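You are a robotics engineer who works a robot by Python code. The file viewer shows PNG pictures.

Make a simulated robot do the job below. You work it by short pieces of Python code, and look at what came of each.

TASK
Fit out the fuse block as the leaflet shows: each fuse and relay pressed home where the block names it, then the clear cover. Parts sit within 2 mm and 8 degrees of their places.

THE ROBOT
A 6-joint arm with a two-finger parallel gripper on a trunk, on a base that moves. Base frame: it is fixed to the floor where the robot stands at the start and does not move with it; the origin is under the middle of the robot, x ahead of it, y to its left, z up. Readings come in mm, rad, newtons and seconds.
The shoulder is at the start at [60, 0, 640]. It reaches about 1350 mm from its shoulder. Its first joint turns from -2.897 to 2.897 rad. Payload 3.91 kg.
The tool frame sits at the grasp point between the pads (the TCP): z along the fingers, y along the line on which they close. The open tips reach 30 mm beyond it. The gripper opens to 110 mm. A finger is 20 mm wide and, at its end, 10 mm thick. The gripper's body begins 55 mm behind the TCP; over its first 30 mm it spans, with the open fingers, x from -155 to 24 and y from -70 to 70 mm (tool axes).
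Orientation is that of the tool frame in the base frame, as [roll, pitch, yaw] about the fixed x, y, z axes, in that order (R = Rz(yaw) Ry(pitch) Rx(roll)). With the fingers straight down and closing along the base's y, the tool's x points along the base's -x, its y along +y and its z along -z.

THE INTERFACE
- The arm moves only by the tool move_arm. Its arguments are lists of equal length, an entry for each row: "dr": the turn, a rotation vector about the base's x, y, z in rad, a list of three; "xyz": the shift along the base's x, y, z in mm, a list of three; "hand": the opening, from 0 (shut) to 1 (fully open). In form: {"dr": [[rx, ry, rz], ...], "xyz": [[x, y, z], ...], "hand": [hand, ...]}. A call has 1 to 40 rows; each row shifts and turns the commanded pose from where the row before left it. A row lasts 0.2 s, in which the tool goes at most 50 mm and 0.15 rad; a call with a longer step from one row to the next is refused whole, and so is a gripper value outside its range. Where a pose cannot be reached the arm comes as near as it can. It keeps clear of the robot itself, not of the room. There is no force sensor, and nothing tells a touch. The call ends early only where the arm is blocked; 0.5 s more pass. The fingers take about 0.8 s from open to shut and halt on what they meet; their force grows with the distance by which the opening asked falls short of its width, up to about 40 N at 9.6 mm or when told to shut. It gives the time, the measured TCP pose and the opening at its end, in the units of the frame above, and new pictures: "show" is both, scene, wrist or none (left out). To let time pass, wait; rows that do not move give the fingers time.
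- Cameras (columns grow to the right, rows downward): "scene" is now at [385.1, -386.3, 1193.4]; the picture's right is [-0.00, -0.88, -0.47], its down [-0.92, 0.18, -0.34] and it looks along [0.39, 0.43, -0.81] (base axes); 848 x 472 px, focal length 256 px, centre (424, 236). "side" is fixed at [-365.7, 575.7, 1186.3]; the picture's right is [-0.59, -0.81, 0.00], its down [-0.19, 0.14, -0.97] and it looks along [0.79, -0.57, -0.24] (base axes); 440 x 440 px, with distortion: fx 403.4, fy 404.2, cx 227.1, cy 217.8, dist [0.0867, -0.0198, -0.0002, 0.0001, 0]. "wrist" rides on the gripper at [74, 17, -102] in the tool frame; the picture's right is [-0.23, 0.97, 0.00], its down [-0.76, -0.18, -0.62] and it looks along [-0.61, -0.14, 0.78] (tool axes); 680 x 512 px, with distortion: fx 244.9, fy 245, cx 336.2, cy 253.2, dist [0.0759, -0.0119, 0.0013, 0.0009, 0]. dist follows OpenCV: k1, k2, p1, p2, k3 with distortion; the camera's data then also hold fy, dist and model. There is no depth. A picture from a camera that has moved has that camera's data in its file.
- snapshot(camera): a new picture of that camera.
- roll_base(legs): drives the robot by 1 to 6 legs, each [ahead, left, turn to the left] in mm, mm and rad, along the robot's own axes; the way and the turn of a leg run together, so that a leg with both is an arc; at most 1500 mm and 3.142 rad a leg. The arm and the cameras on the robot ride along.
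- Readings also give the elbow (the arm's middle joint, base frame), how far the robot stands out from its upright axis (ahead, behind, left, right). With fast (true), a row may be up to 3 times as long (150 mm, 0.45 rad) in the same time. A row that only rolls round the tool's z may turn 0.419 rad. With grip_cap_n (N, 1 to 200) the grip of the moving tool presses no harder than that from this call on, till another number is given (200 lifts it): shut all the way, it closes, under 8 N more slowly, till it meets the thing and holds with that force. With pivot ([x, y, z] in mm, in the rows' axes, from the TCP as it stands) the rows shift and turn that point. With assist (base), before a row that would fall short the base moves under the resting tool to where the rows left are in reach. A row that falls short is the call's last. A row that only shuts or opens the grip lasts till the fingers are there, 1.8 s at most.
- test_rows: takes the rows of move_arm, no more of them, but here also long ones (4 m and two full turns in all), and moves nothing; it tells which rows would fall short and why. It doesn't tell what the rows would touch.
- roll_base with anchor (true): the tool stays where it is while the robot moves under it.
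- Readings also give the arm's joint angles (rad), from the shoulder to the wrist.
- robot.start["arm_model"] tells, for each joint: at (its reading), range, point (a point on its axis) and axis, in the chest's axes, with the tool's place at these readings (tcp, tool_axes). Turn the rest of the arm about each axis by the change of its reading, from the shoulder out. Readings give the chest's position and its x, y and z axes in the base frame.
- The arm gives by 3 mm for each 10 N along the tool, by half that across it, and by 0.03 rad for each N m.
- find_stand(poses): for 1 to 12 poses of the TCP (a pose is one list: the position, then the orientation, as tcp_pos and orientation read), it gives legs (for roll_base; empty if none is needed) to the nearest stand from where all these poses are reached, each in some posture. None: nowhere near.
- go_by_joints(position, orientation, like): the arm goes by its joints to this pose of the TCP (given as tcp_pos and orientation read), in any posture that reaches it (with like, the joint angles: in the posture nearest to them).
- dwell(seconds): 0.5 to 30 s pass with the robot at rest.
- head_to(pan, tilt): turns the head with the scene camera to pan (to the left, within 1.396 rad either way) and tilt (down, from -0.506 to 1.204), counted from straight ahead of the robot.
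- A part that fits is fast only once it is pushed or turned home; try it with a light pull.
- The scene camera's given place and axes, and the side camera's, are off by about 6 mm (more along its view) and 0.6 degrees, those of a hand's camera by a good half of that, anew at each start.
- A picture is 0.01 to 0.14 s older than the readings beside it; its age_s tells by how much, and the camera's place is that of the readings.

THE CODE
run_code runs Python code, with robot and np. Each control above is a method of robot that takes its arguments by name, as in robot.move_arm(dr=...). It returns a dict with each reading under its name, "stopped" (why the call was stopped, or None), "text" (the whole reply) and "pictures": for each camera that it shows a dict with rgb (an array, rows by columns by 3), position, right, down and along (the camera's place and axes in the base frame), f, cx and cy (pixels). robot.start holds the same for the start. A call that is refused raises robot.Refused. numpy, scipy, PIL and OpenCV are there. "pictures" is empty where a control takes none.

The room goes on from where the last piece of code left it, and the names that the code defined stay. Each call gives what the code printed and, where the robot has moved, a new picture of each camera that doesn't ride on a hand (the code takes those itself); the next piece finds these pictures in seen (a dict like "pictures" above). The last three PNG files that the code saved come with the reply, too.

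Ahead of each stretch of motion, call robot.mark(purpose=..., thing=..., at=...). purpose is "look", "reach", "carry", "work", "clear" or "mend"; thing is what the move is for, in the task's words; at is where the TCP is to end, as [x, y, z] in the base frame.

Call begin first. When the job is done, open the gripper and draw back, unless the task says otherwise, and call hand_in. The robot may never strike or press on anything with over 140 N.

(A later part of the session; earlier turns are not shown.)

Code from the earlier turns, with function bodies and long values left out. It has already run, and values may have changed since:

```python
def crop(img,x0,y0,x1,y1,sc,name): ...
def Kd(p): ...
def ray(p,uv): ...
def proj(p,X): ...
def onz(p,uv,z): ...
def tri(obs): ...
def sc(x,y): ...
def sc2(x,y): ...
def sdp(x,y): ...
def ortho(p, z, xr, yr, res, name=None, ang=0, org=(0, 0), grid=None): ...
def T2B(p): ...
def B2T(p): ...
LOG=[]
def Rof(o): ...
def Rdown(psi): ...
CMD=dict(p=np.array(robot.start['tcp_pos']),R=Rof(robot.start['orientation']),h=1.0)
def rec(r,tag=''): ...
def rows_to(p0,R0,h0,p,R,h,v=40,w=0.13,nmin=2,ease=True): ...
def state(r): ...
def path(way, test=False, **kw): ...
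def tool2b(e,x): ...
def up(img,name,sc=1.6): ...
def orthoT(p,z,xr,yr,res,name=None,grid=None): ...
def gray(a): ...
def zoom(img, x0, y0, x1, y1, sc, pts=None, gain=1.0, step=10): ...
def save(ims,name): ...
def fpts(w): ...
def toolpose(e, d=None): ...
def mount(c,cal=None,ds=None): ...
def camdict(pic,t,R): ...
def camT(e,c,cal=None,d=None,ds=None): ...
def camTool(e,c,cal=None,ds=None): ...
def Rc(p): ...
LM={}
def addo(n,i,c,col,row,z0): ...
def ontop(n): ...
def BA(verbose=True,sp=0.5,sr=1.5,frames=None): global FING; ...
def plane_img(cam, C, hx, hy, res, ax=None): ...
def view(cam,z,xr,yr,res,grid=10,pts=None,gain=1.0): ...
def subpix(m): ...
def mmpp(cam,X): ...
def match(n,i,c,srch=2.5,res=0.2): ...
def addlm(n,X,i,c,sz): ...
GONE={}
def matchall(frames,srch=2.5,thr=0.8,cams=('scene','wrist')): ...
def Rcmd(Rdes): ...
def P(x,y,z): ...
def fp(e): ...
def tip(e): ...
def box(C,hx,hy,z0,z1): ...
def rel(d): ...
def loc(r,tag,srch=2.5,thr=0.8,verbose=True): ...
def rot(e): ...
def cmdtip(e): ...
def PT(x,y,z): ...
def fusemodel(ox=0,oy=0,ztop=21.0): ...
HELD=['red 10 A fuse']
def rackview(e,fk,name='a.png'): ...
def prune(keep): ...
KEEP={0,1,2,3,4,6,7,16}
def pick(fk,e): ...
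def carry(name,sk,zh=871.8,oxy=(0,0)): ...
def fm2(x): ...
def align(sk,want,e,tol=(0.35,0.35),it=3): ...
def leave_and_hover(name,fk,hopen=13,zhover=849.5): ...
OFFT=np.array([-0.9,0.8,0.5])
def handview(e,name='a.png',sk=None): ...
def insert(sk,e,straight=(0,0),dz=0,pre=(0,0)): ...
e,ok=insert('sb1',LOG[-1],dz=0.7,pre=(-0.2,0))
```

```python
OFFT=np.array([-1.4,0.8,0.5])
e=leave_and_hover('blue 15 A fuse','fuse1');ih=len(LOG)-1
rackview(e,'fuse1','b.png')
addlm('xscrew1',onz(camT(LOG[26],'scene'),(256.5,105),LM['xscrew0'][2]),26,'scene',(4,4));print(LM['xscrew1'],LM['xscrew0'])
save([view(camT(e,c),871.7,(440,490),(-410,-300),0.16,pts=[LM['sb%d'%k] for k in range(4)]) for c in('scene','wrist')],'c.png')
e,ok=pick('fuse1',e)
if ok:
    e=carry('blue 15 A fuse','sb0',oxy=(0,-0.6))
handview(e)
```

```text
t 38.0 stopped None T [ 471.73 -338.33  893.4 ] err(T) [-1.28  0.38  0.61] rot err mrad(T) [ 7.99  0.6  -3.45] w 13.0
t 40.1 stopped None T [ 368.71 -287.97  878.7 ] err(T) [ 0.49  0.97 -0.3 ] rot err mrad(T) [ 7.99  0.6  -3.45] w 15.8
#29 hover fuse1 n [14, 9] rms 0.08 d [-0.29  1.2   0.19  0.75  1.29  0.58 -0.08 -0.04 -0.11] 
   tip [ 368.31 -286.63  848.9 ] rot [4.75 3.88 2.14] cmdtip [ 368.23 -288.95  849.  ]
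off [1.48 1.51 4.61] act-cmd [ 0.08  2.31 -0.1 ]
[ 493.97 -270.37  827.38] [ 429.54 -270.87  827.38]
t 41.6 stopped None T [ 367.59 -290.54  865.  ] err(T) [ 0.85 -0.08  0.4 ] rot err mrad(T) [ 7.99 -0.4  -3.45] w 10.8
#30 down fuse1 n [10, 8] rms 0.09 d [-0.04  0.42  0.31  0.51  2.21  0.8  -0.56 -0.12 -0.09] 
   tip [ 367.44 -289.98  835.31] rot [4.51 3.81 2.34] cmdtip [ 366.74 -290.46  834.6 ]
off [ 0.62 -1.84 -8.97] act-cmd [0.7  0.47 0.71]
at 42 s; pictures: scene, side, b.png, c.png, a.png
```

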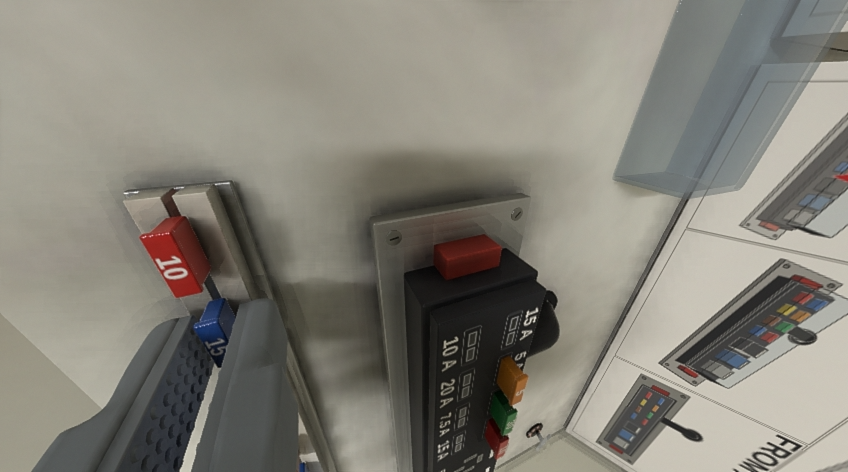

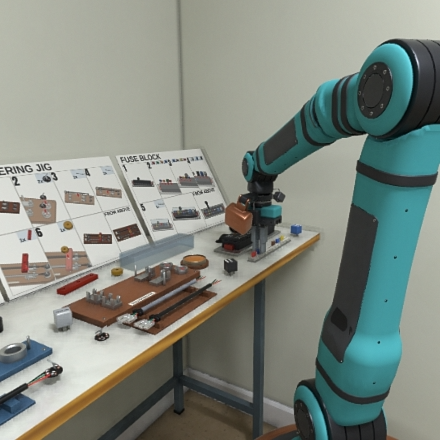

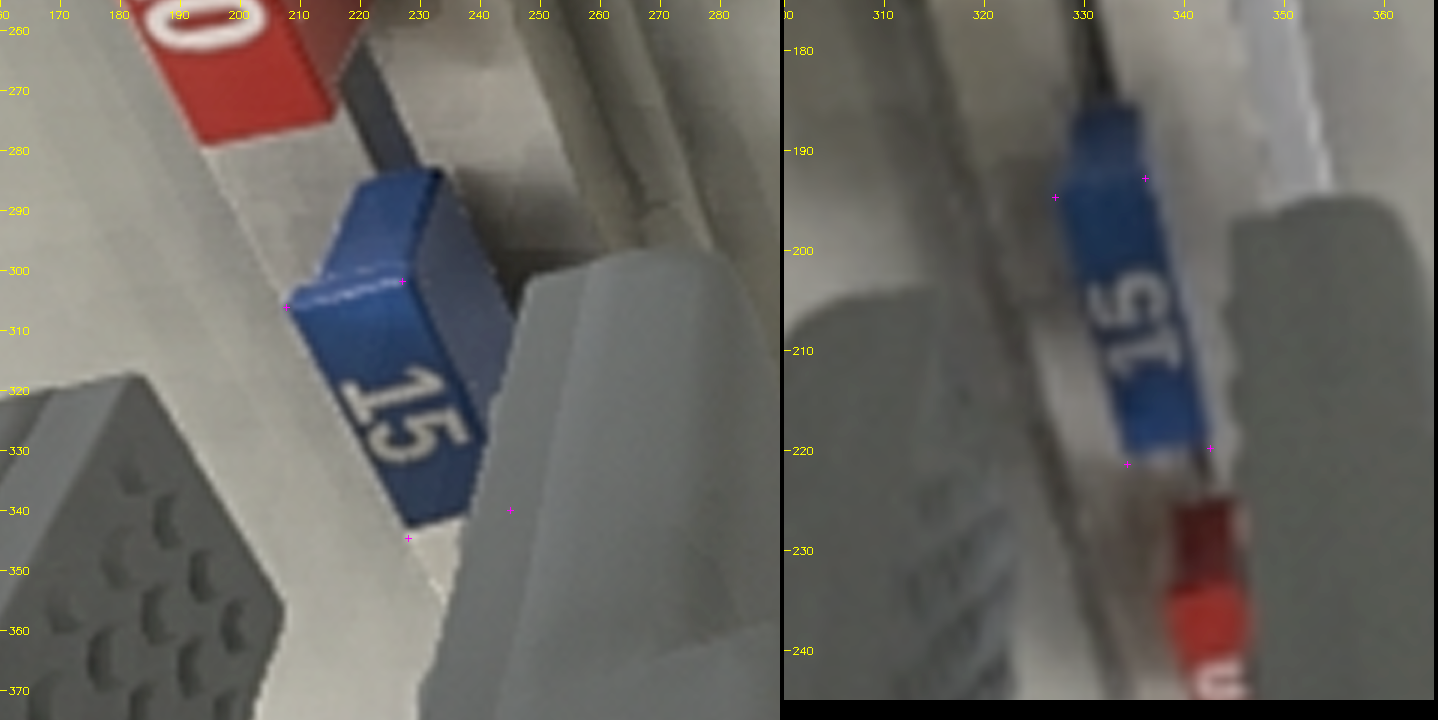

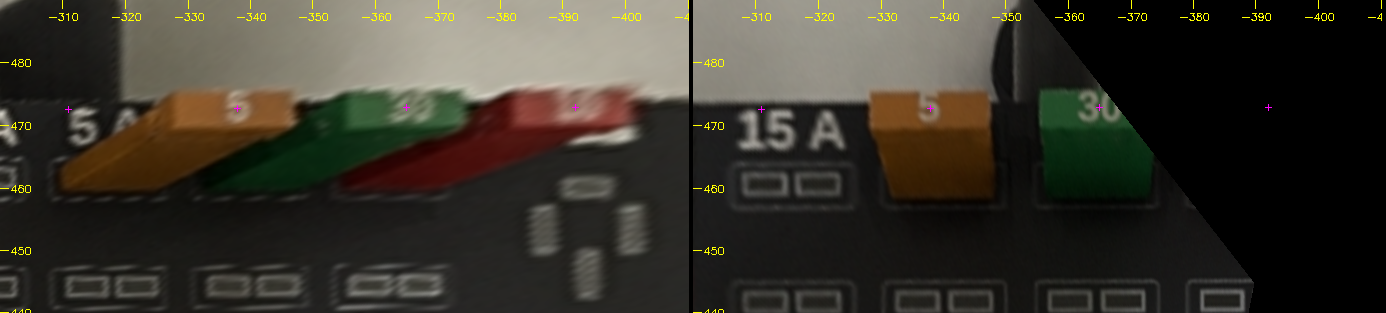

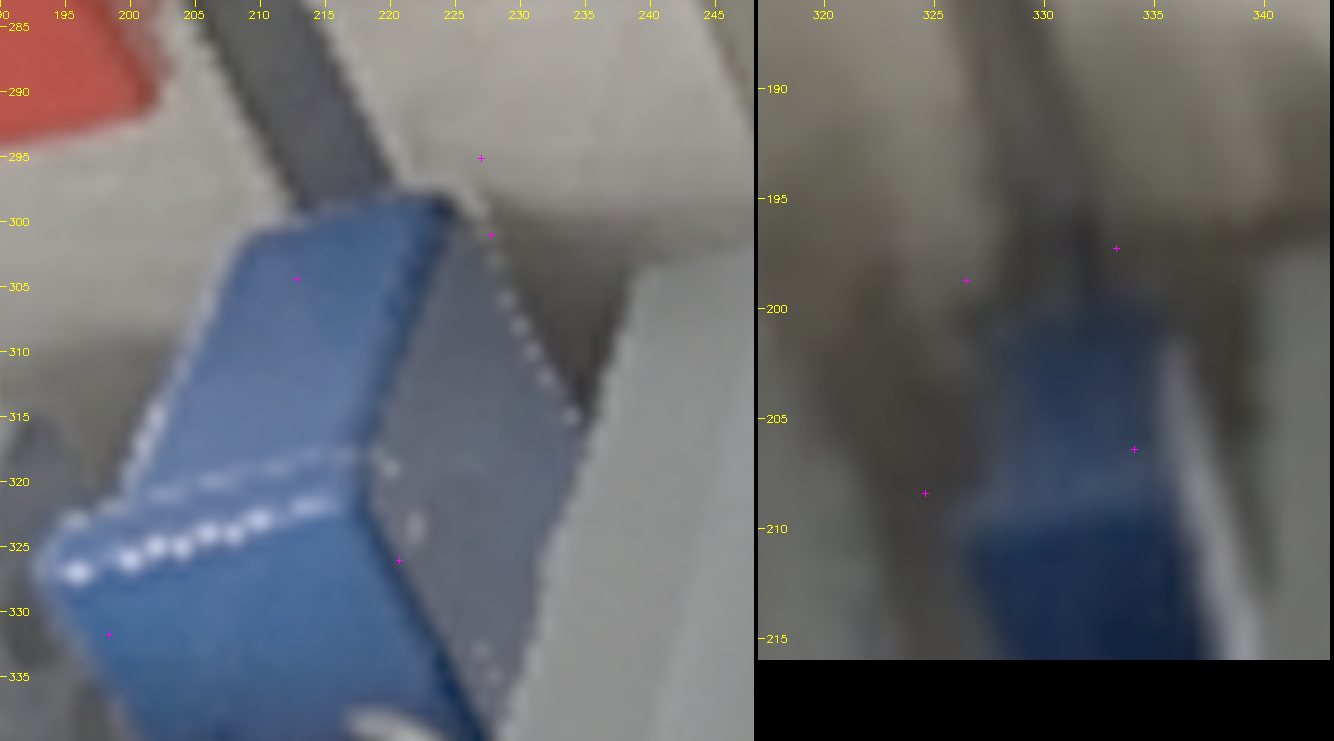

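```python
def closeon(fk,d=None):
    f=LM[fk]
    way=[dict(h=0)] if d is None else [dict(p=rel((*d,0))),dict(n=1),dict(h=0)]
    r=path(way);GONE[fk]=len(LOG);e=loc(r,'closed '+fk,verbose=False);print('closed off',tip(e)-f,'w',r['width']);return e,3.5<r['width']<6.5
e,ok=closeon('fuse1',(-0.6,1.4))
for k in(1,2): addlm('p_sb%d'%k,(*LM['sb%d'%k][:2],871.7),29,'scene',(2.4,6))
addlm('p_sb3',(*LM['sb3'][:2],871.7),16,'scene',(2.4,6))
matchall([16,19,23,26,29],srch=1.5);KEEP|={19,23,26,29};prune(KEEP);BA(verbose=False)
print({n:LM[n] for n in LM if n[0] in 'px'})
if ok:
    e=carry('blue 15 A fuse','sb0',oxy=(0,-0.6))
handview(e)
```

```text
t 42.5 stopped None T [ 366.64 -288.87  864.8 ] err(T) [0.5  0.19 0.2 ] rot err mrad(T) [ 7.99  1.6  -3.45] w 4.8
closed off [ 0.03 -0.48 -8.93] w 4.8
{'xscrew0': array([ 429.42, -271.24,  827.55]), 'xscrew1': array([ 493.69, -270.78,  826.91]), 'p_sb1': array([ 472.3 , -337.87,  871.84]), 'p_sb2': array([ 472.26, -364.61,  871.94]), 'p_sb3': array([ 472.32, -392.3 ,  871.95])}
t 44.7 stopped None T [ 472.97 -310.34  899.6 ] err(T) [ 0.06  1.63 -0.9 ] rot err mrad(T) [ 7.99  1.6  -3.45] w 4.8
#32 over sb0 n [5, 10] rms 0.09 d [-0.45 -0.19  0.99  0.03  1.43  0.12 -0.38 -0.13 -0.08] 
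   tip [ 472.37 -310.41  870.59] rot [4.03 5.03 1.67] cmdtip [ 472.91 -311.97  870.5 ]
off [-0.04  0.76 10.95] act-cmd [-0.54  1.56  0.09]
at 45 s; pictures: scene, side, a.png
```

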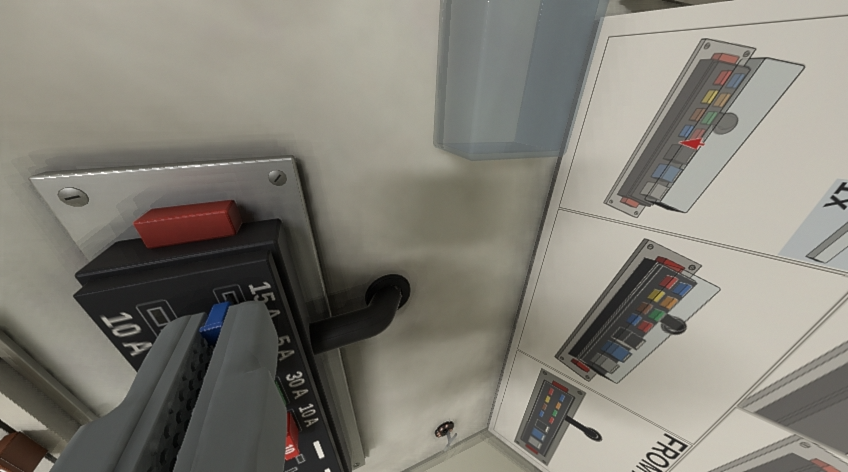

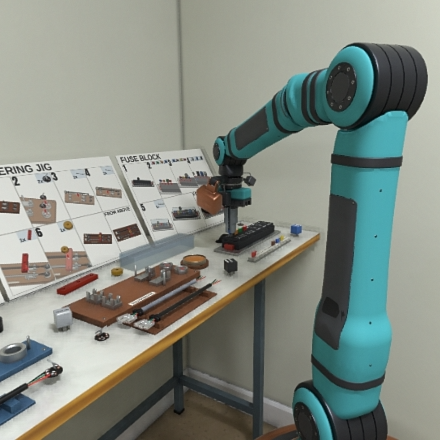

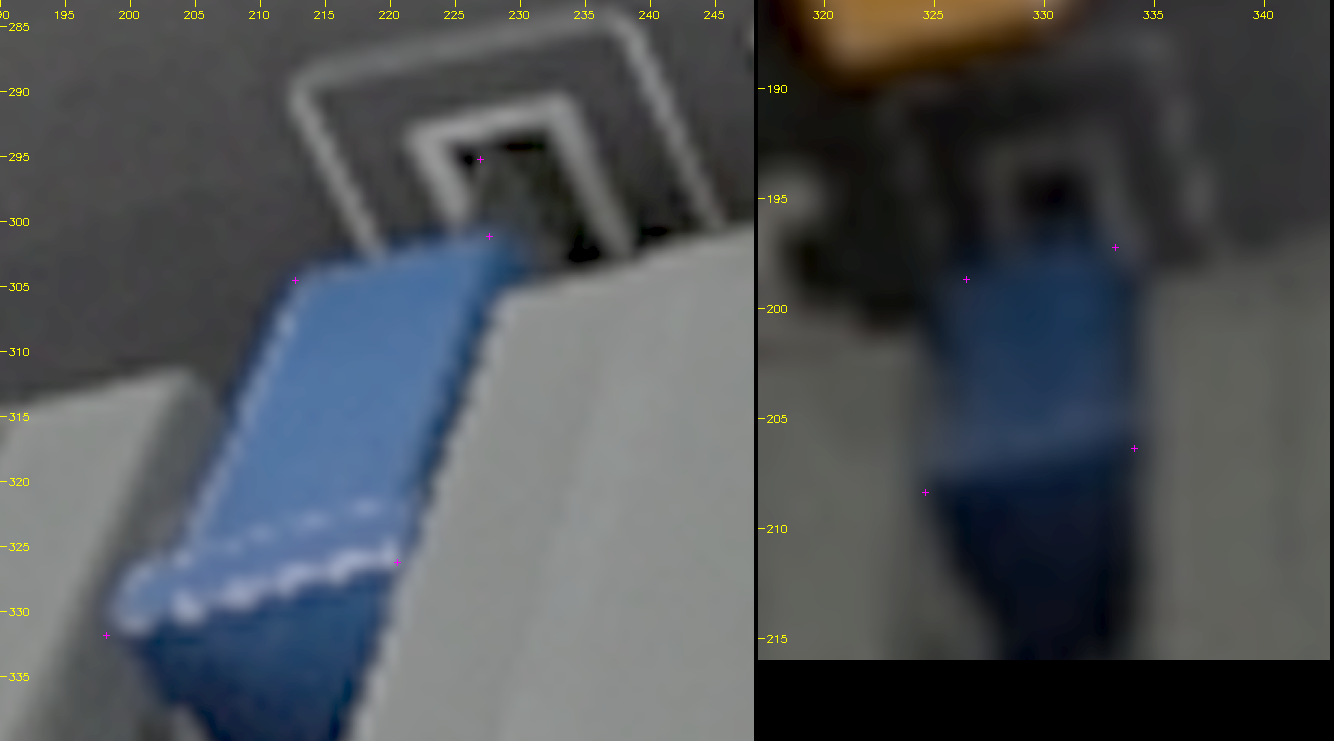

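```python
e,ok=insert('sb0',LOG[-1],dz=0.1,pre=(-0.25,-0.25),straight=(0.2,0));print(ok)
handview(e)
```

```text
t 46.0 stopped None T [ 471.57 -311.72  897.1 ] err(T) [-1.09  0.5   5.75] rot err mrad(T) [ 8.98  4.6  -4.45] w 4.7
  in: off [ 0.07 -0.11  7.09] act-cmd [-0.18  0.94  5.39] [5.   7.36 1.81]
t 46.9 stopped None T [ 473.24 -312.38  893.5 ] err(T) [ 0.39 -0.16  8.65] rot err mrad(T) [ 6.98  2.59 -4.45] w 4.7
  home: off [ 0.06 -0.01  3.42] act-cmd [-0.39  1.04  8.21] [2.58 5.21 1.75]
True
at 47 s; pictures: scene, side, a.png
```

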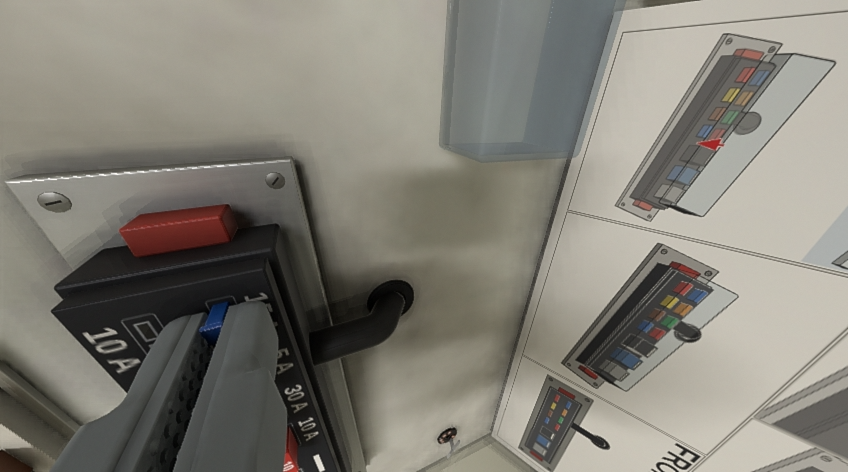

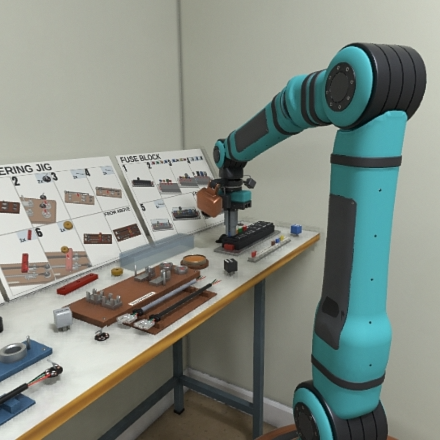

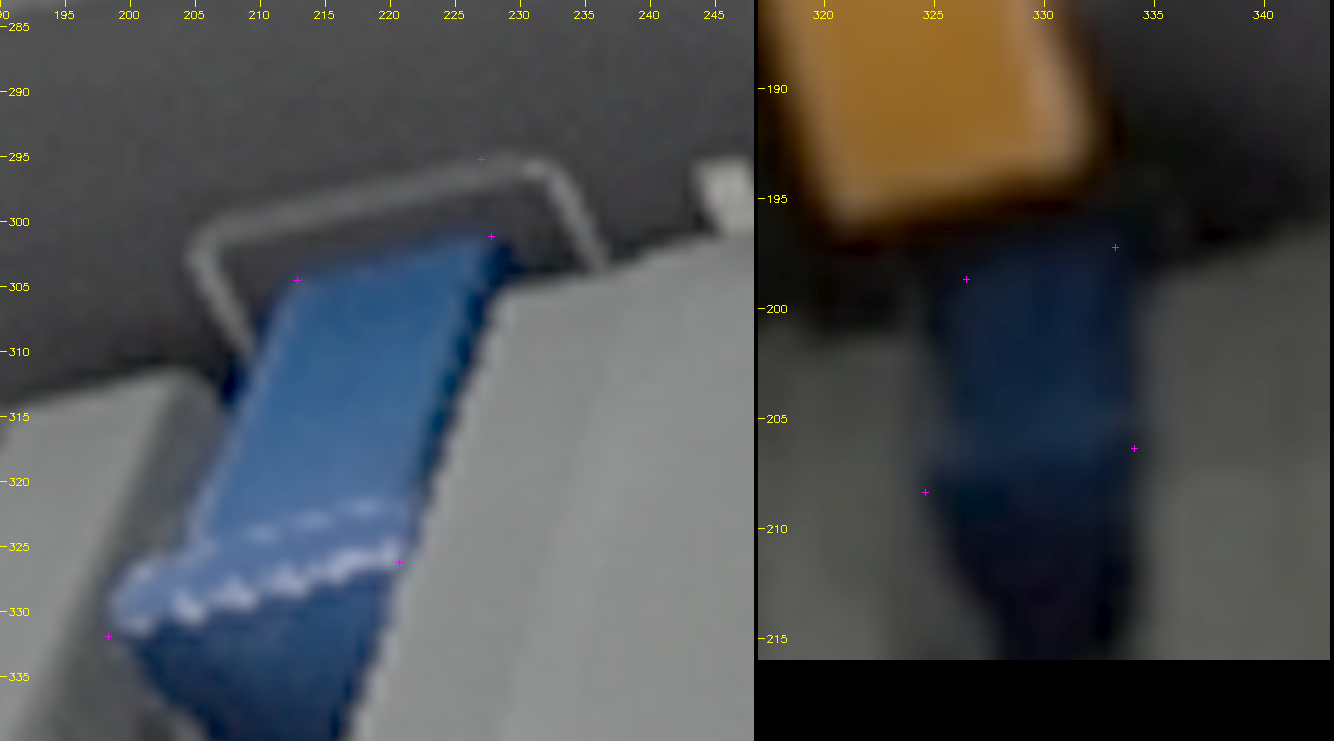

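```python
OFFT=np.array([-0.9,0.9,0.5])
def pick(fk,e):
    f=LM[fk]
    err=0.55*(tip(e)-cmdtip(e))[:2]+0.45*np.array([-0.9,0.7])
    d=np.r_[f[:2]-err,835.2-0.7]-cmdtip(e)
    r=path([dict(p=rel(d*[1,1,.45]),h=14),dict(p=rel(d*[1,1,.85]),h=12),dict(p=rel(d),h=11),dict(n=1)])
    e=loc(r,'down '+fk,verbose=False);o=tip(e)-f;print('down off',o,'act-cmd',tip(e)-cmdtip(e))
    if abs(o[0])>2 or abs(o[1])>2.5 or abs(o[2]+8.9)>1.5: return e,False
    return closeon(fk,-o[:2]*.85 if abs(o[0])>0.55 or abs(o[1])>1.2 else None)
e=leave_and_hover('blue 15 A fuse','fuse5');rackview(e,'fuse5','b.png')
e,ok=pick('fuse5',e)
if ok:
    e=carry('blue 15 A fuse','sf3',oxy=(0,-0.6))
handview(e)
```

```text
t 47.9 stopped None T [ 473.84 -312.51  892.9 ] err(T) [ 0.98 -0.28  0.13] rot err mrad(T) [-0.   -2.61 -4.44] w 12.6
t 49.8 stopped None T [ 367.35 -409.31  881.9 ] err(T) [-0.64  0.2   2.9 ] rot err mrad(T) [ 2.   -2.61 -4.45] w 16.0
#35 hover fuse5 n [17, 13] rms 0.09 d [-0.56  0.63 -1.38  0.72 -0.5   1.62 -0.47 -0.13  0.17] 
   tip [ 366.82 -408.72  850.52] rot [-1.28 -1.1   2.18] cmdtip [ 367.99 -409.52  849.  ]
off [-0.27 -0.1   6.4 ] act-cmd [-1.17  0.8   1.52]
t 51.6 stopped None T [ 367.64 -408.57  865.  ] err(T) [-0.49  0.8   0.5 ] rot err mrad(T) [ 3.99 -0.41 -2.45] w 10.7
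down off [-0.08 -0.61 -9.95] act-cmd [-1.13  0.14 -0.32]
t 52.2 stopped None T [ 367.36 -408.46  864.9 ] err(T) [-0.77  0.91  0.4 ] rot err mrad(T) [ 3.99 -0.41 -2.45] w 4.7
closed off [ -0.38  -0.45 -10.04] w 4.7
t 54.5 stopped None T [ 454.19 -393.76  902.4 ] err(T) [ 1.98 -0.78  1.9 ] rot err mrad(T) [ 3.99 -0.41 -2.45] w 4.7
#38 over sf3 n [15, 7] rms 0.14 d [-1.04  0.93 -0.5   2.09  1.93 -0.37 -0.49  0.28 -0.16] 
   tip [ 453.05 -392.77  871.9 ] rot [2.09 3.52 2.18] cmdtip [ 452.21 -392.98  870.5 ]
off [ 1.34 -0.59 12.17] act-cmd [0.84 0.21 1.4 ]
at 54 s; pictures: scene, side, b.png, a.png
```

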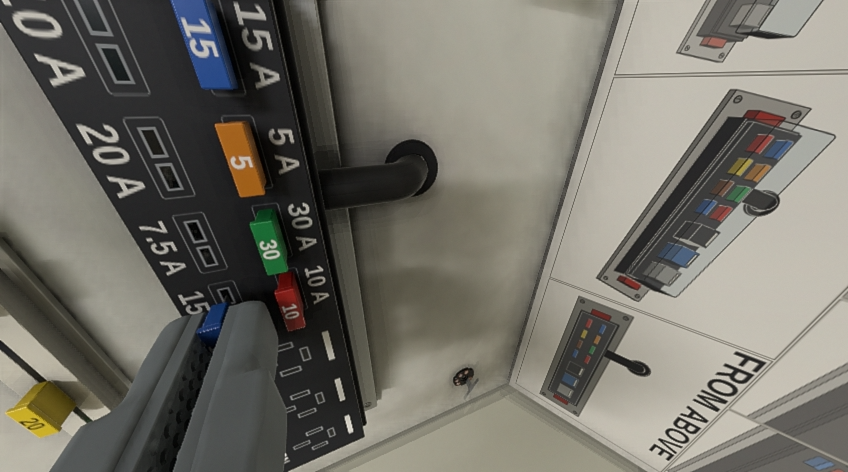

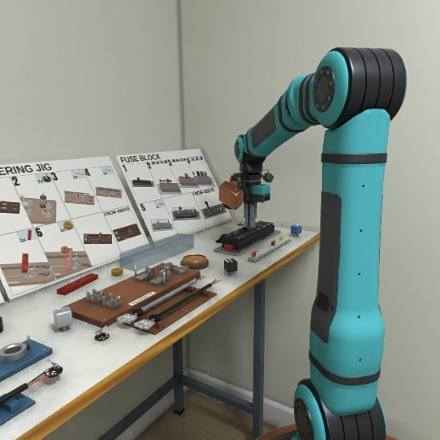

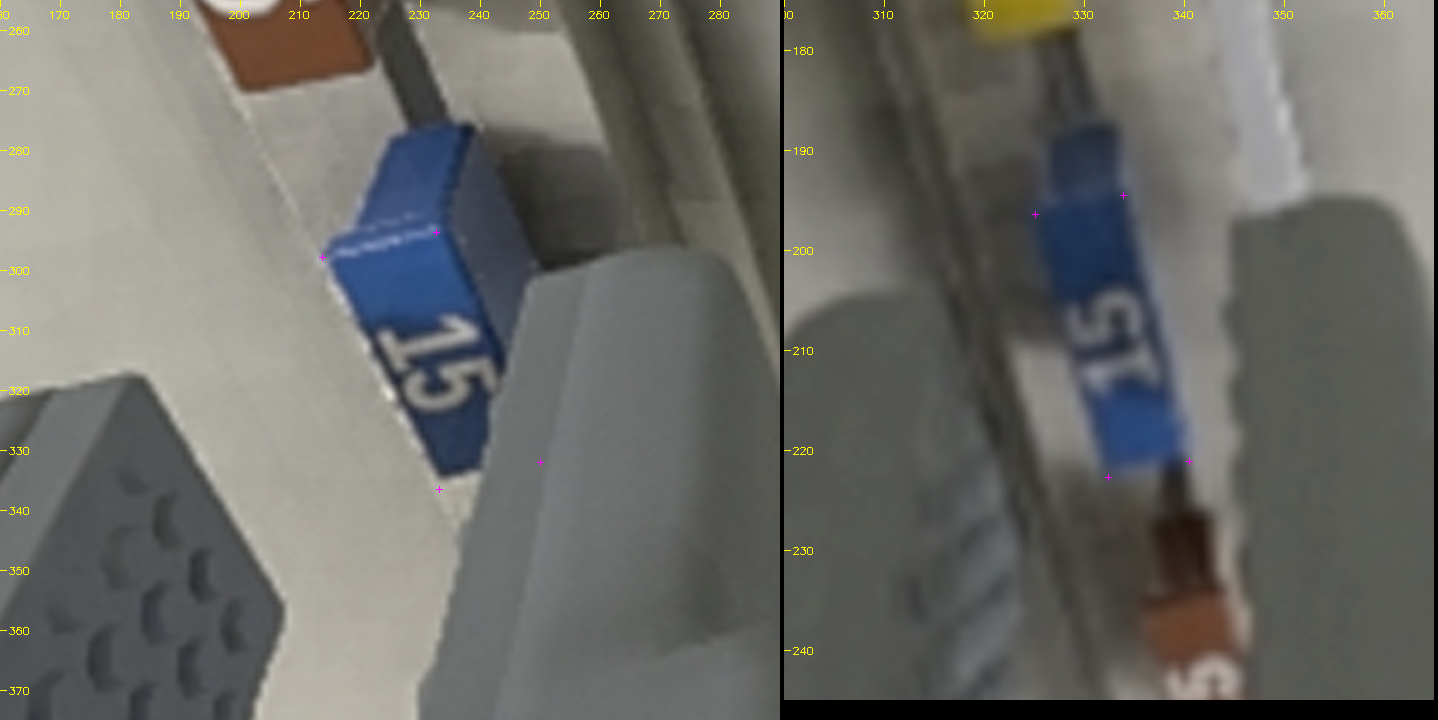

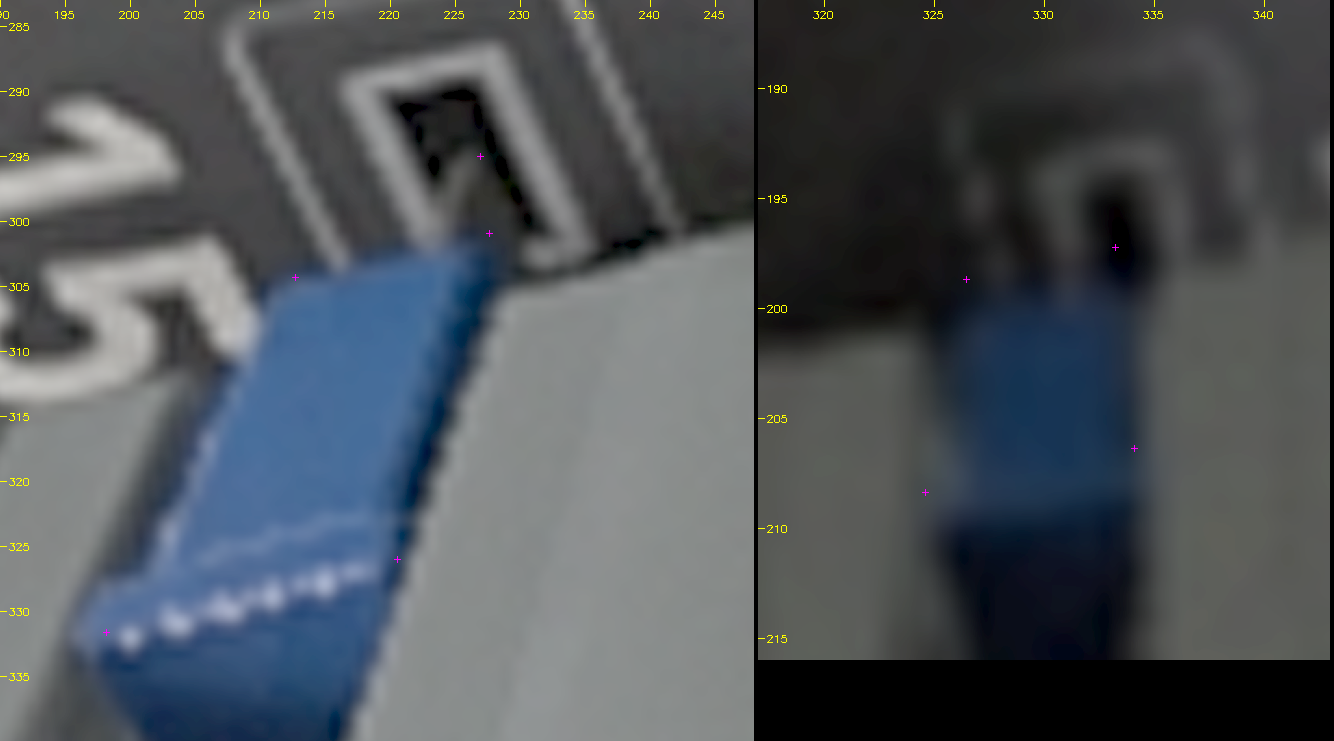

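```python
def align(sk,want,e,tol=(0.4,0.4),it=3,dzfirst=0):
    for k in range(it):
        d=np.array(want)-(tip(e)-LM[sk])[:2]
        if (abs(d)<tol).all(): return e,True
        r=path([dict(p=rel((*d,dzfirst if k==0 else 0))),dict(n=2)]);e=loc(r,'align '+sk,verbose=False);print('  off',tip(e)-LM[sk],'act-cmd',tip(e)-cmdtip(e),rot(e))
    return e,bool((abs(np.array(want)-(tip(e)-LM[sk])[:2])<np.array(tol)+.15).all())
def finish(sk,want,dz,dzfirst=0):
    e,ok=align(sk,want,LOG[-1],tol=(.45,.45),dzfirst=dzfirst)
    if ok: e,ok=insert(sk,e,dz=dz,pre=0.6*(np.array(want)-(tip(e)-LM[sk])[:2]))
    print(ok);handview(e);return e,ok
e,ok=finish('sf3',(-0.1,-0.4),-1.0,-1.8)
```

```text
t 55.1 stopped None T [ 451.93 -394.05  899.8 ] err(T) [ 1.16 -1.26  1.1 ] rot err mrad(T) [ 4.   -1.41 -2.45] w 4.7
  off [-0.06 -0.53  9.98] act-cmd [0.88 0.08 1.01] [1.92 1.9  2.49]
t 56.6 stopped None T [ 451.16 -392.46  893.6 ] err(T) [0.42 0.25 4.18] rot err mrad(T) [ 4.02 -7.6  -2.44] w 4.8
  in: off [-0.35 -0.38  3.53] act-cmd [0.62 0.15 3.85] [ 1.66 -6.9   3.35]
t 57.6 stopped None T [ 449.9  -392.93  892.4 ] err(T) [-0.84 -0.22  9.48] rot err mrad(T) [ 7.02 -6.58 -1.45] w 4.8
  home: off [-0.35 -0.44  1.99] act-cmd [0.62 0.09 8.81] [ 1.92 -6.47  3.3 ]
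True
at 58 s; pictures: scene, side, a.png
```

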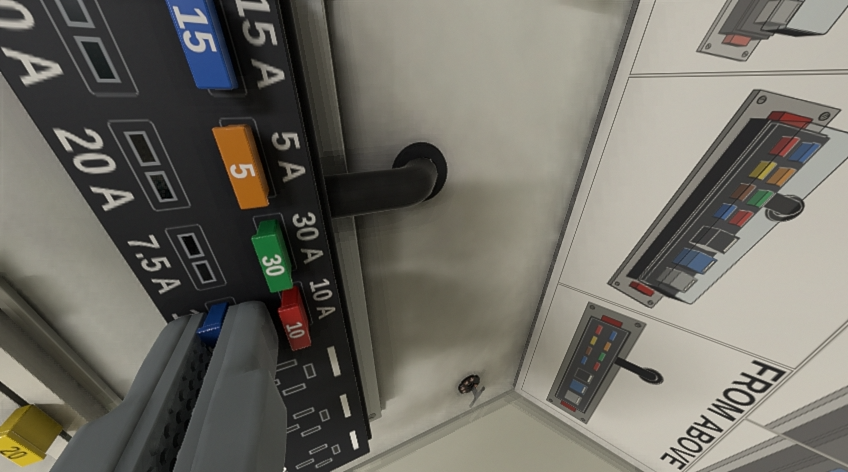

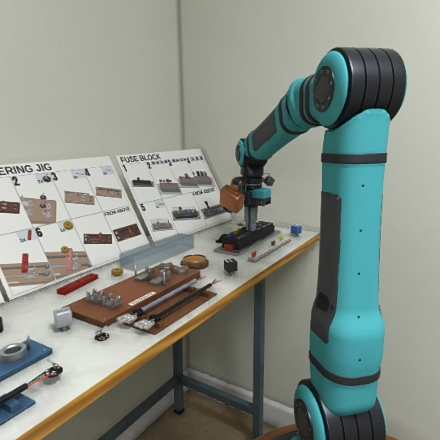

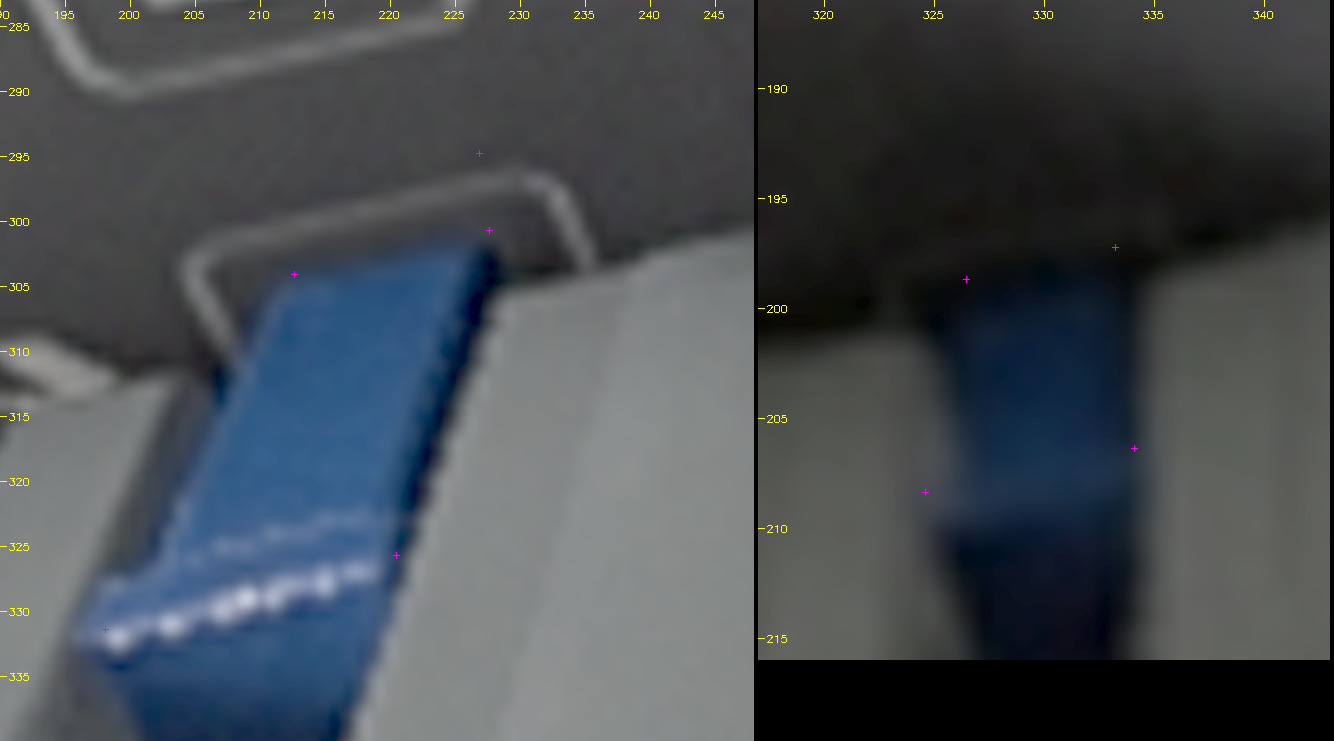

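```python
def leave_and_hover(name,fk,hopen=9.5,zhover=849.5):
    f=LM[fk];e=LOG[-1]
    robot.mark(purpose='clear',thing=HELD[0],at=list(CMD['p']+[0,0,25]))
    ac=tip(e)-cmdtip(e);un=ac[2]-0.3
    path([dict(p=rel((0,0,un)))]+[dict(h=hopen)])
    c=B2T(CMD['p'])
    robot.mark(purpose='reach',thing=name,at=list(T2B((f[0],f[1],865))))
    tgt=np.array([f[0],f[1]])-OFFT[:2];u=tgt-c[:2]
    way=[dict(p=rel((0,0,7))),dict(p=rel((0,0,19))),dict(p=T2B((*(c[:2]+.2*u),c[2]+25)),v=45),dict(p=T2B((*(c[:2]+.75*u),c[2]+18)),h=16,v=45),
         dict(p=T2B((*(c[:2]+.96*u),zhover+30+13)),v=45),dict(p=T2B((*tgt,zhover+30+3))),dict(p=T2B((*tgt,zhover+30-OFFT[2]))),dict(n=1)]
    r=path(way);e=loc(r,'hover '+fk);print('off',tip(e)-f,'act-cmd',tip(e)-cmdtip(e));return e
e=leave_and_hover('brown 7.5 A fuse','fuse4');rackview(e,'fuse4','b.png')
e,ok=pick('fuse4',e)
if ok:
    e=carry('brown 7.5 A fuse','sf2',oxy=(-0.4,-0.5))
handview(e)
```

```text
t 58.4 stopped None T [ 450.1  -393.76  892.2 ] err(T) [-0.64 -1.05  0.78] rot err mrad(T) [ 5.97  4.6  -1.46] w 9.6
t 60.5 stopped None T [ 365.68 -381.36  879.1 ] err(T) [-2.2  -1.78  0.1 ] rot err mrad(T) [ 4.98  2.6  -1.46] w 16.0
#42 hover fuse4 n [17, 12] rms 0.17 d [ 0.13  0.79 -1.11  2.07 -0.85  0.22  0.01 -0.08  0.29] 
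   tip [ 365.7  -380.48  847.99] rot [3.06 3.74 3.78] cmdtip [ 367.88 -379.58  849.  ]
off [-1.28 -1.8   3.89] act-cmd [-2.18 -0.9  -1.01]
t 61.5 stopped None T [ 367.15 -378.17  865.5 ] err(T) [-1.44  0.33  1.  ] rot err mrad(T) [ 5.97  4.6  -1.46] w 10.9
down off [-0.04  0.67 -9.36] act-cmd [-1.64  0.49  0.24]
t 62.3 stopped None T [ 367.42 -378.28  865.4 ] err(T) [-1.16  0.22  0.9 ] rot err mrad(T) [-0.02  1.57 -0.46] w 4.9
closed off [ 0.35  0.6  -9.74] w 4.9
t 64.5 stopped None T [ 450.97 -364.01  900.4 ] err(T) [-0.73  1.94 -0.1 ] rot err mrad(T) [-0.02  1.57 -0.46] w 4.9
#45 over sf2 n [14, 4] rms 0.17 d [ 0.16 -0.36  0.25  0.75 -1.51 -0.7  -0.31  0.36  0.15] 
   tip [ 451.07 -364.47  870.65] rot [-3.26  2.07  3.85] cmdtip [ 451.7  -365.94  870.5 ]
off [-0.53  0.78 10.92] act-cmd [-0.63  1.48  0.15]
at 64 s; pictures: scene, side, b.png, a.png
```

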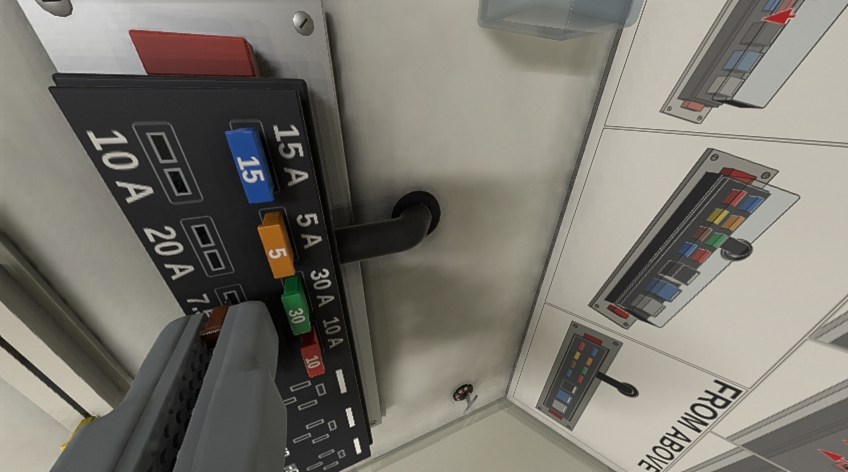

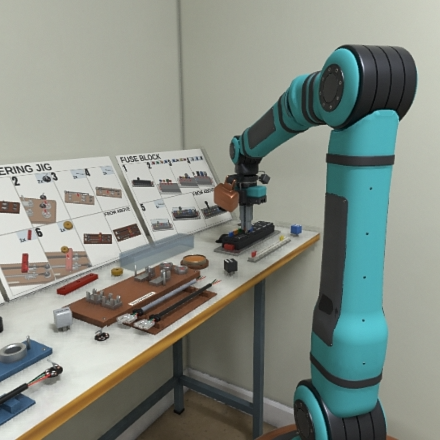

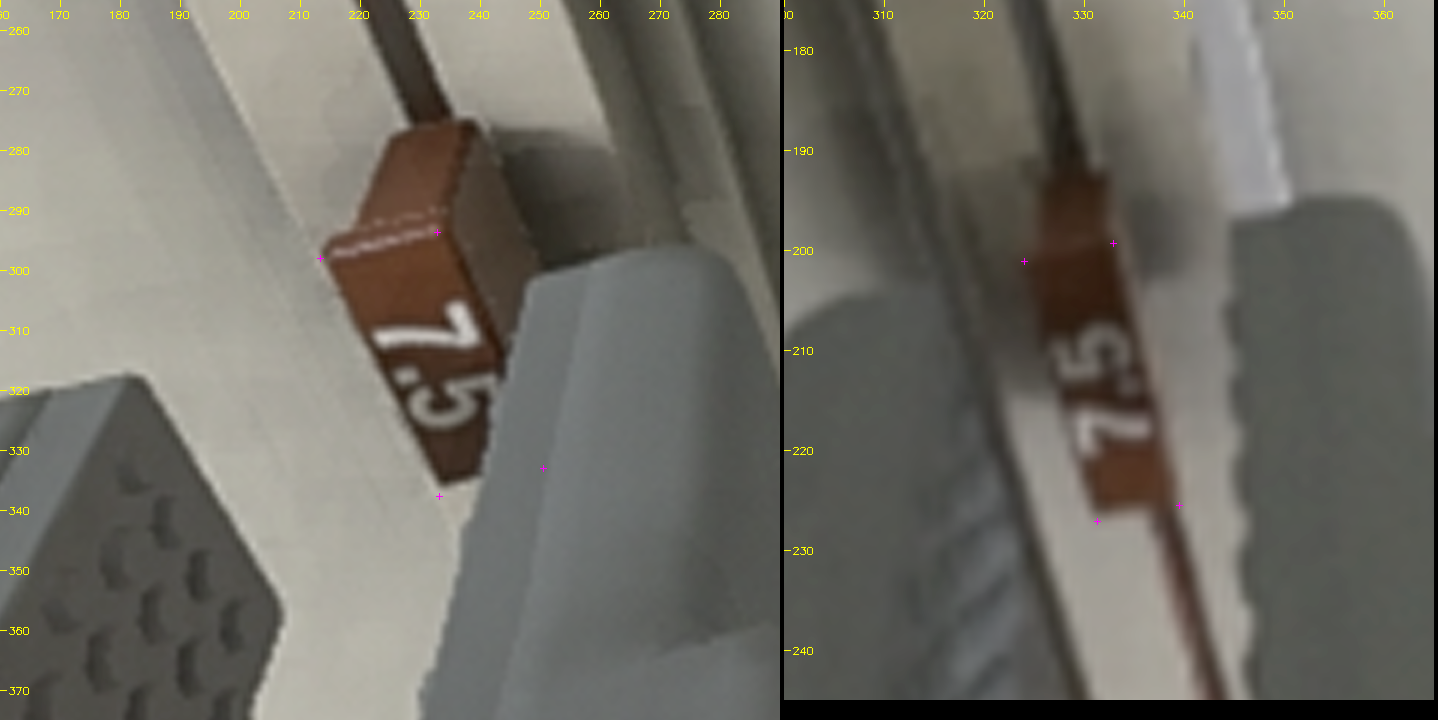

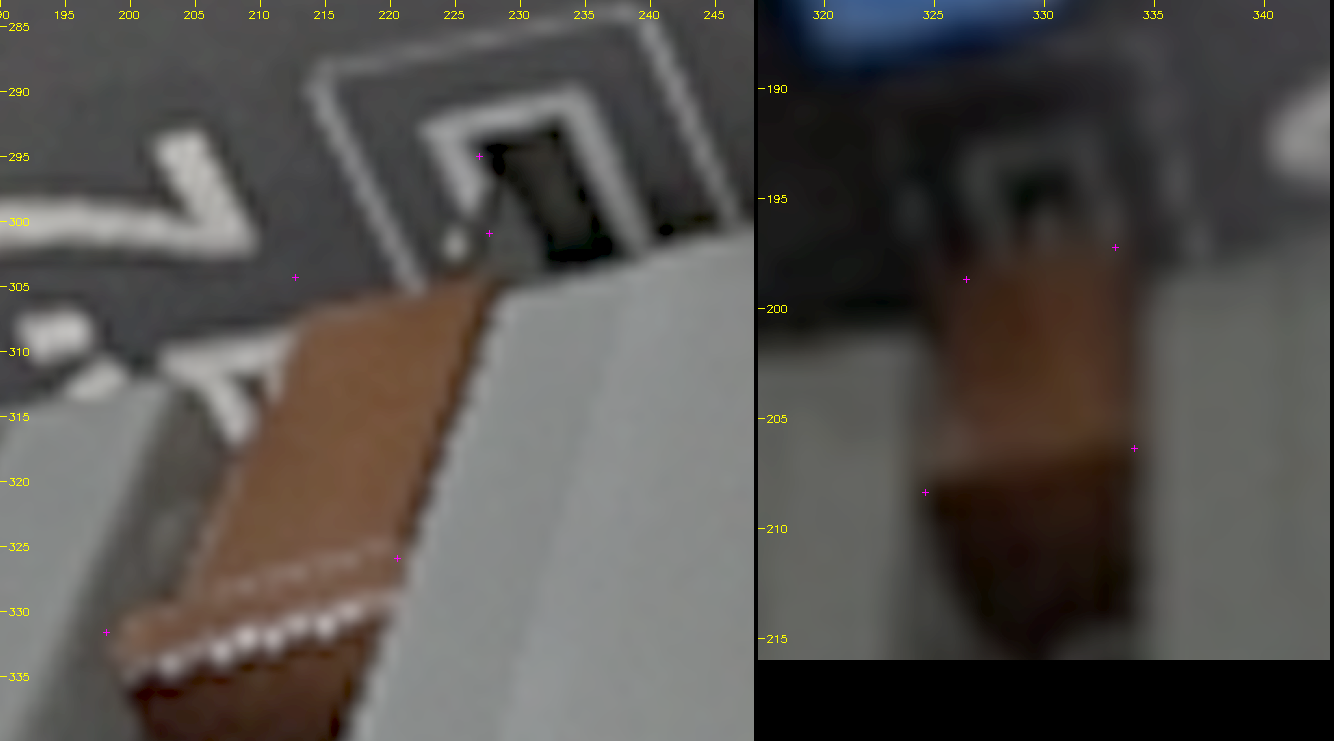

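```python
e,ok=finish('sf2',(0.05,0.8),-0.6,-0.3)
```

```text
t 65.2 stopped None T [ 452.27 -364.52  900.8 ] err(T) [-0.01  1.4   0.6 ] rot err mrad(T) [ 1.97  4.58 -0.47] w 5.0
  off [ 0.93 -0.03 10.61] act-cmd [0.25 0.65 0.14] [-2.78  4.46  3.65]
t 65.9 stopped None T [ 450.45 -364.24  901.6 ] err(T) [-0.95  0.86  1.4 ] rot err mrad(T) [ 0.98  3.58 -2.47] w 5.0
  off [-0.72  0.33 11.3 ] act-cmd [-0.52  0.18  0.82] [-3.18  3.23  3.49]
t 66.6 stopped None T [ 452.36 -364.02  901.9 ] err(T) [0.19 0.61 1.7 ] rot err mrad(T) [ 0.98  3.58 -2.47] w 5.0
  off [ 0.1   0.9  10.77] act-cmd [-0.47  0.28  0.3 ] [-2.98  3.08  3.59]
t 68.2 stopped None T [ 452.36 -364.02  896.7 ] err(T) [0.22 0.66 6.17] rot err mrad(T) [ 1.98  2.58 -2.46] w 5.0
  in: off [0.28 0.98 5.72] act-cmd [-0.26  0.42  4.91] [-2.13  0.72  3.53]
t 69.1 stopped None T [ 452.96 -364.15  892.1 ] err(T) [0.82 0.54 8.07] rot err mrad(T) [ 1.99 -0.42 -1.45] w 5.0
  home: off [0.2  1.01 2.16] act-cmd [-0.35  0.45  7.86] [-0.82 -0.85  3.96]
True
at 69 s; pictures: scene, side, a.png
```

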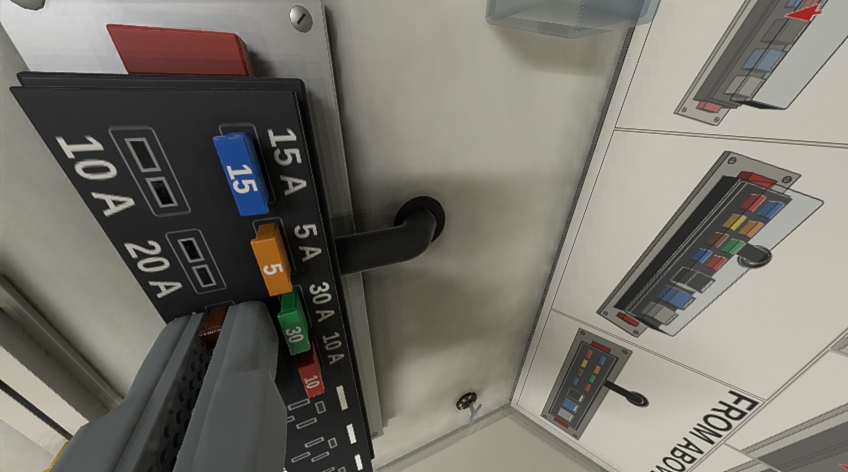

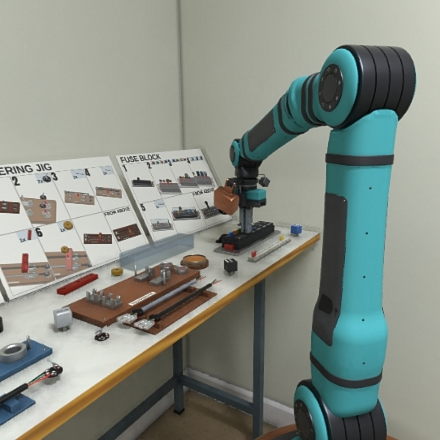

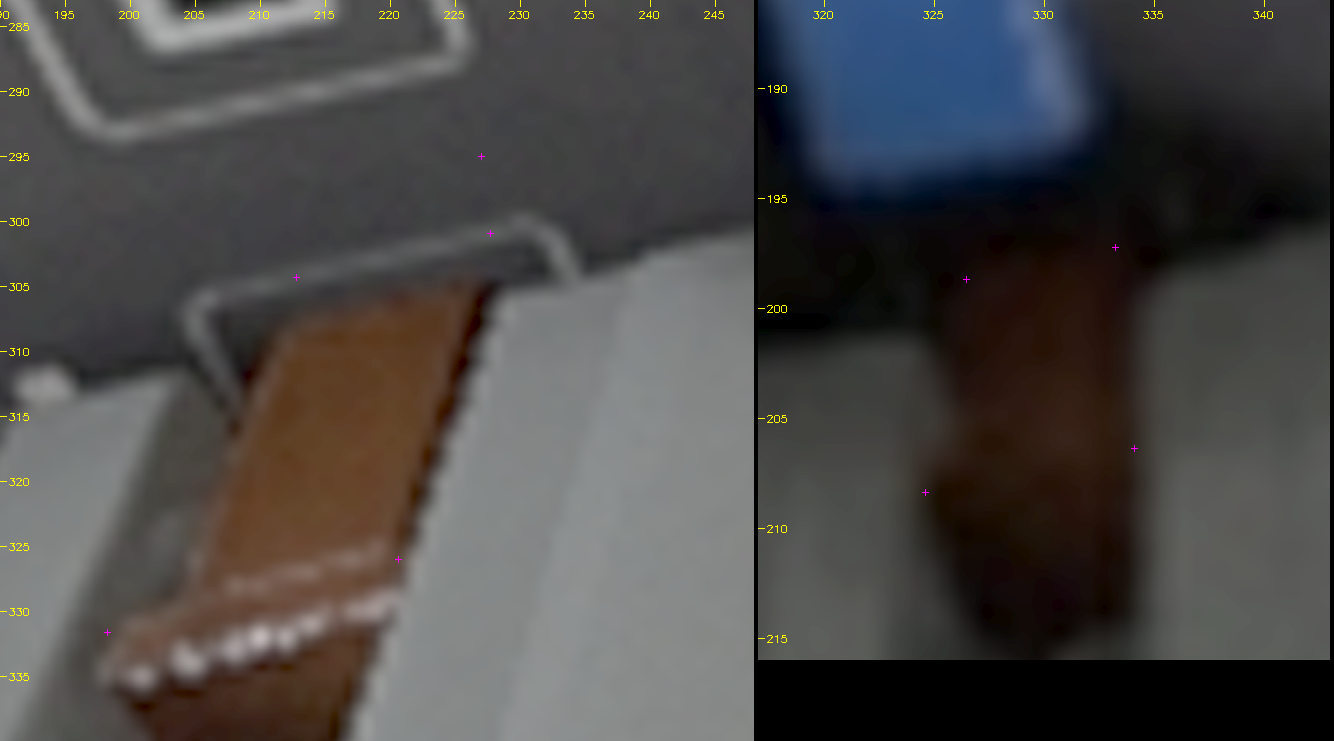

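```python
OFFT=np.array([-1.2,0.6,0.3])
e=leave_and_hover('yellow 20 A fuse','fuse6');rackview(e,'fuse6','b.png')
e,ok=pick('fuse6',e)
if ok:
    e=carry('yellow 20 A fuse','sf1',oxy=(-0.1,-0.9))
handview(e)
```

```text
t 70.0 stopped None T [ 452.37 -364.56  890.4 ] err(T) [ 0.22  0.12 -1.19] rot err mrad(T) [ 3.98  1.59 -1.46] w 9.8
t 71.9 stopped None T [ 365.59 -438.61  880.1 ] err(T) [-3.02  0.15  0.9 ] rot err mrad(T) [ 6.01 -2.58  1.55] w 15.8
#51 hover fuse6 n [11, 8] rms 0.17 d [ 0.4   0.97 -0.62 -0.55  1.25 -2.36 -0.48  0.65  0.07] 
   tip [ 365.97 -437.59  849.48] rot [1.46 0.66 4.19] cmdtip [ 368.61 -438.76  849.2 ]
off [-1.44  0.56  5.29] act-cmd [-2.64  1.16  0.28]
t 72.9 stopped None T [ 368.56 -438.17  865.6 ] err(T) [-0.71  0.94  1.1 ] rot err mrad(T) [ 6.99 -0.38  1.55] w 10.9
down off [ 0.82 -0.32 -8.99] act-cmd [-1.04  0.64  0.7 ]
t 73.8 stopped None T [ 367.81 -437.87  865.1 ] err(T) [-0.76  0.97  0.6 ] rot err mrad(T) [0.98 2.58 1.54] w 5.1
closed off [ 0.1  -0.2  -9.33] w 5.1
t 76.2 stopped None T [ 452.55 -338.73  900.9 ] err(T) [0.63 0.59 0.4 ] rot err mrad(T) [ 6.   -3.59 -2.45] w 5.1
#54 over sf1 n [13, 5] rms 0.40 d [-0.84  0.13 -0.78  0.76  0.96  1.47 -0.47  0.74 -0.28] 
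   tip [ 451.73 -338.52  870.12] rot [ 2.77 -0.63  4.01] cmdtip [ 451.91 -339.32  870.5 ]
off [ 0.22 -0.3  10.41] act-cmd [-0.18  0.8  -0.38]
at 76 s; pictures: scene, side, b.png, a.png
```

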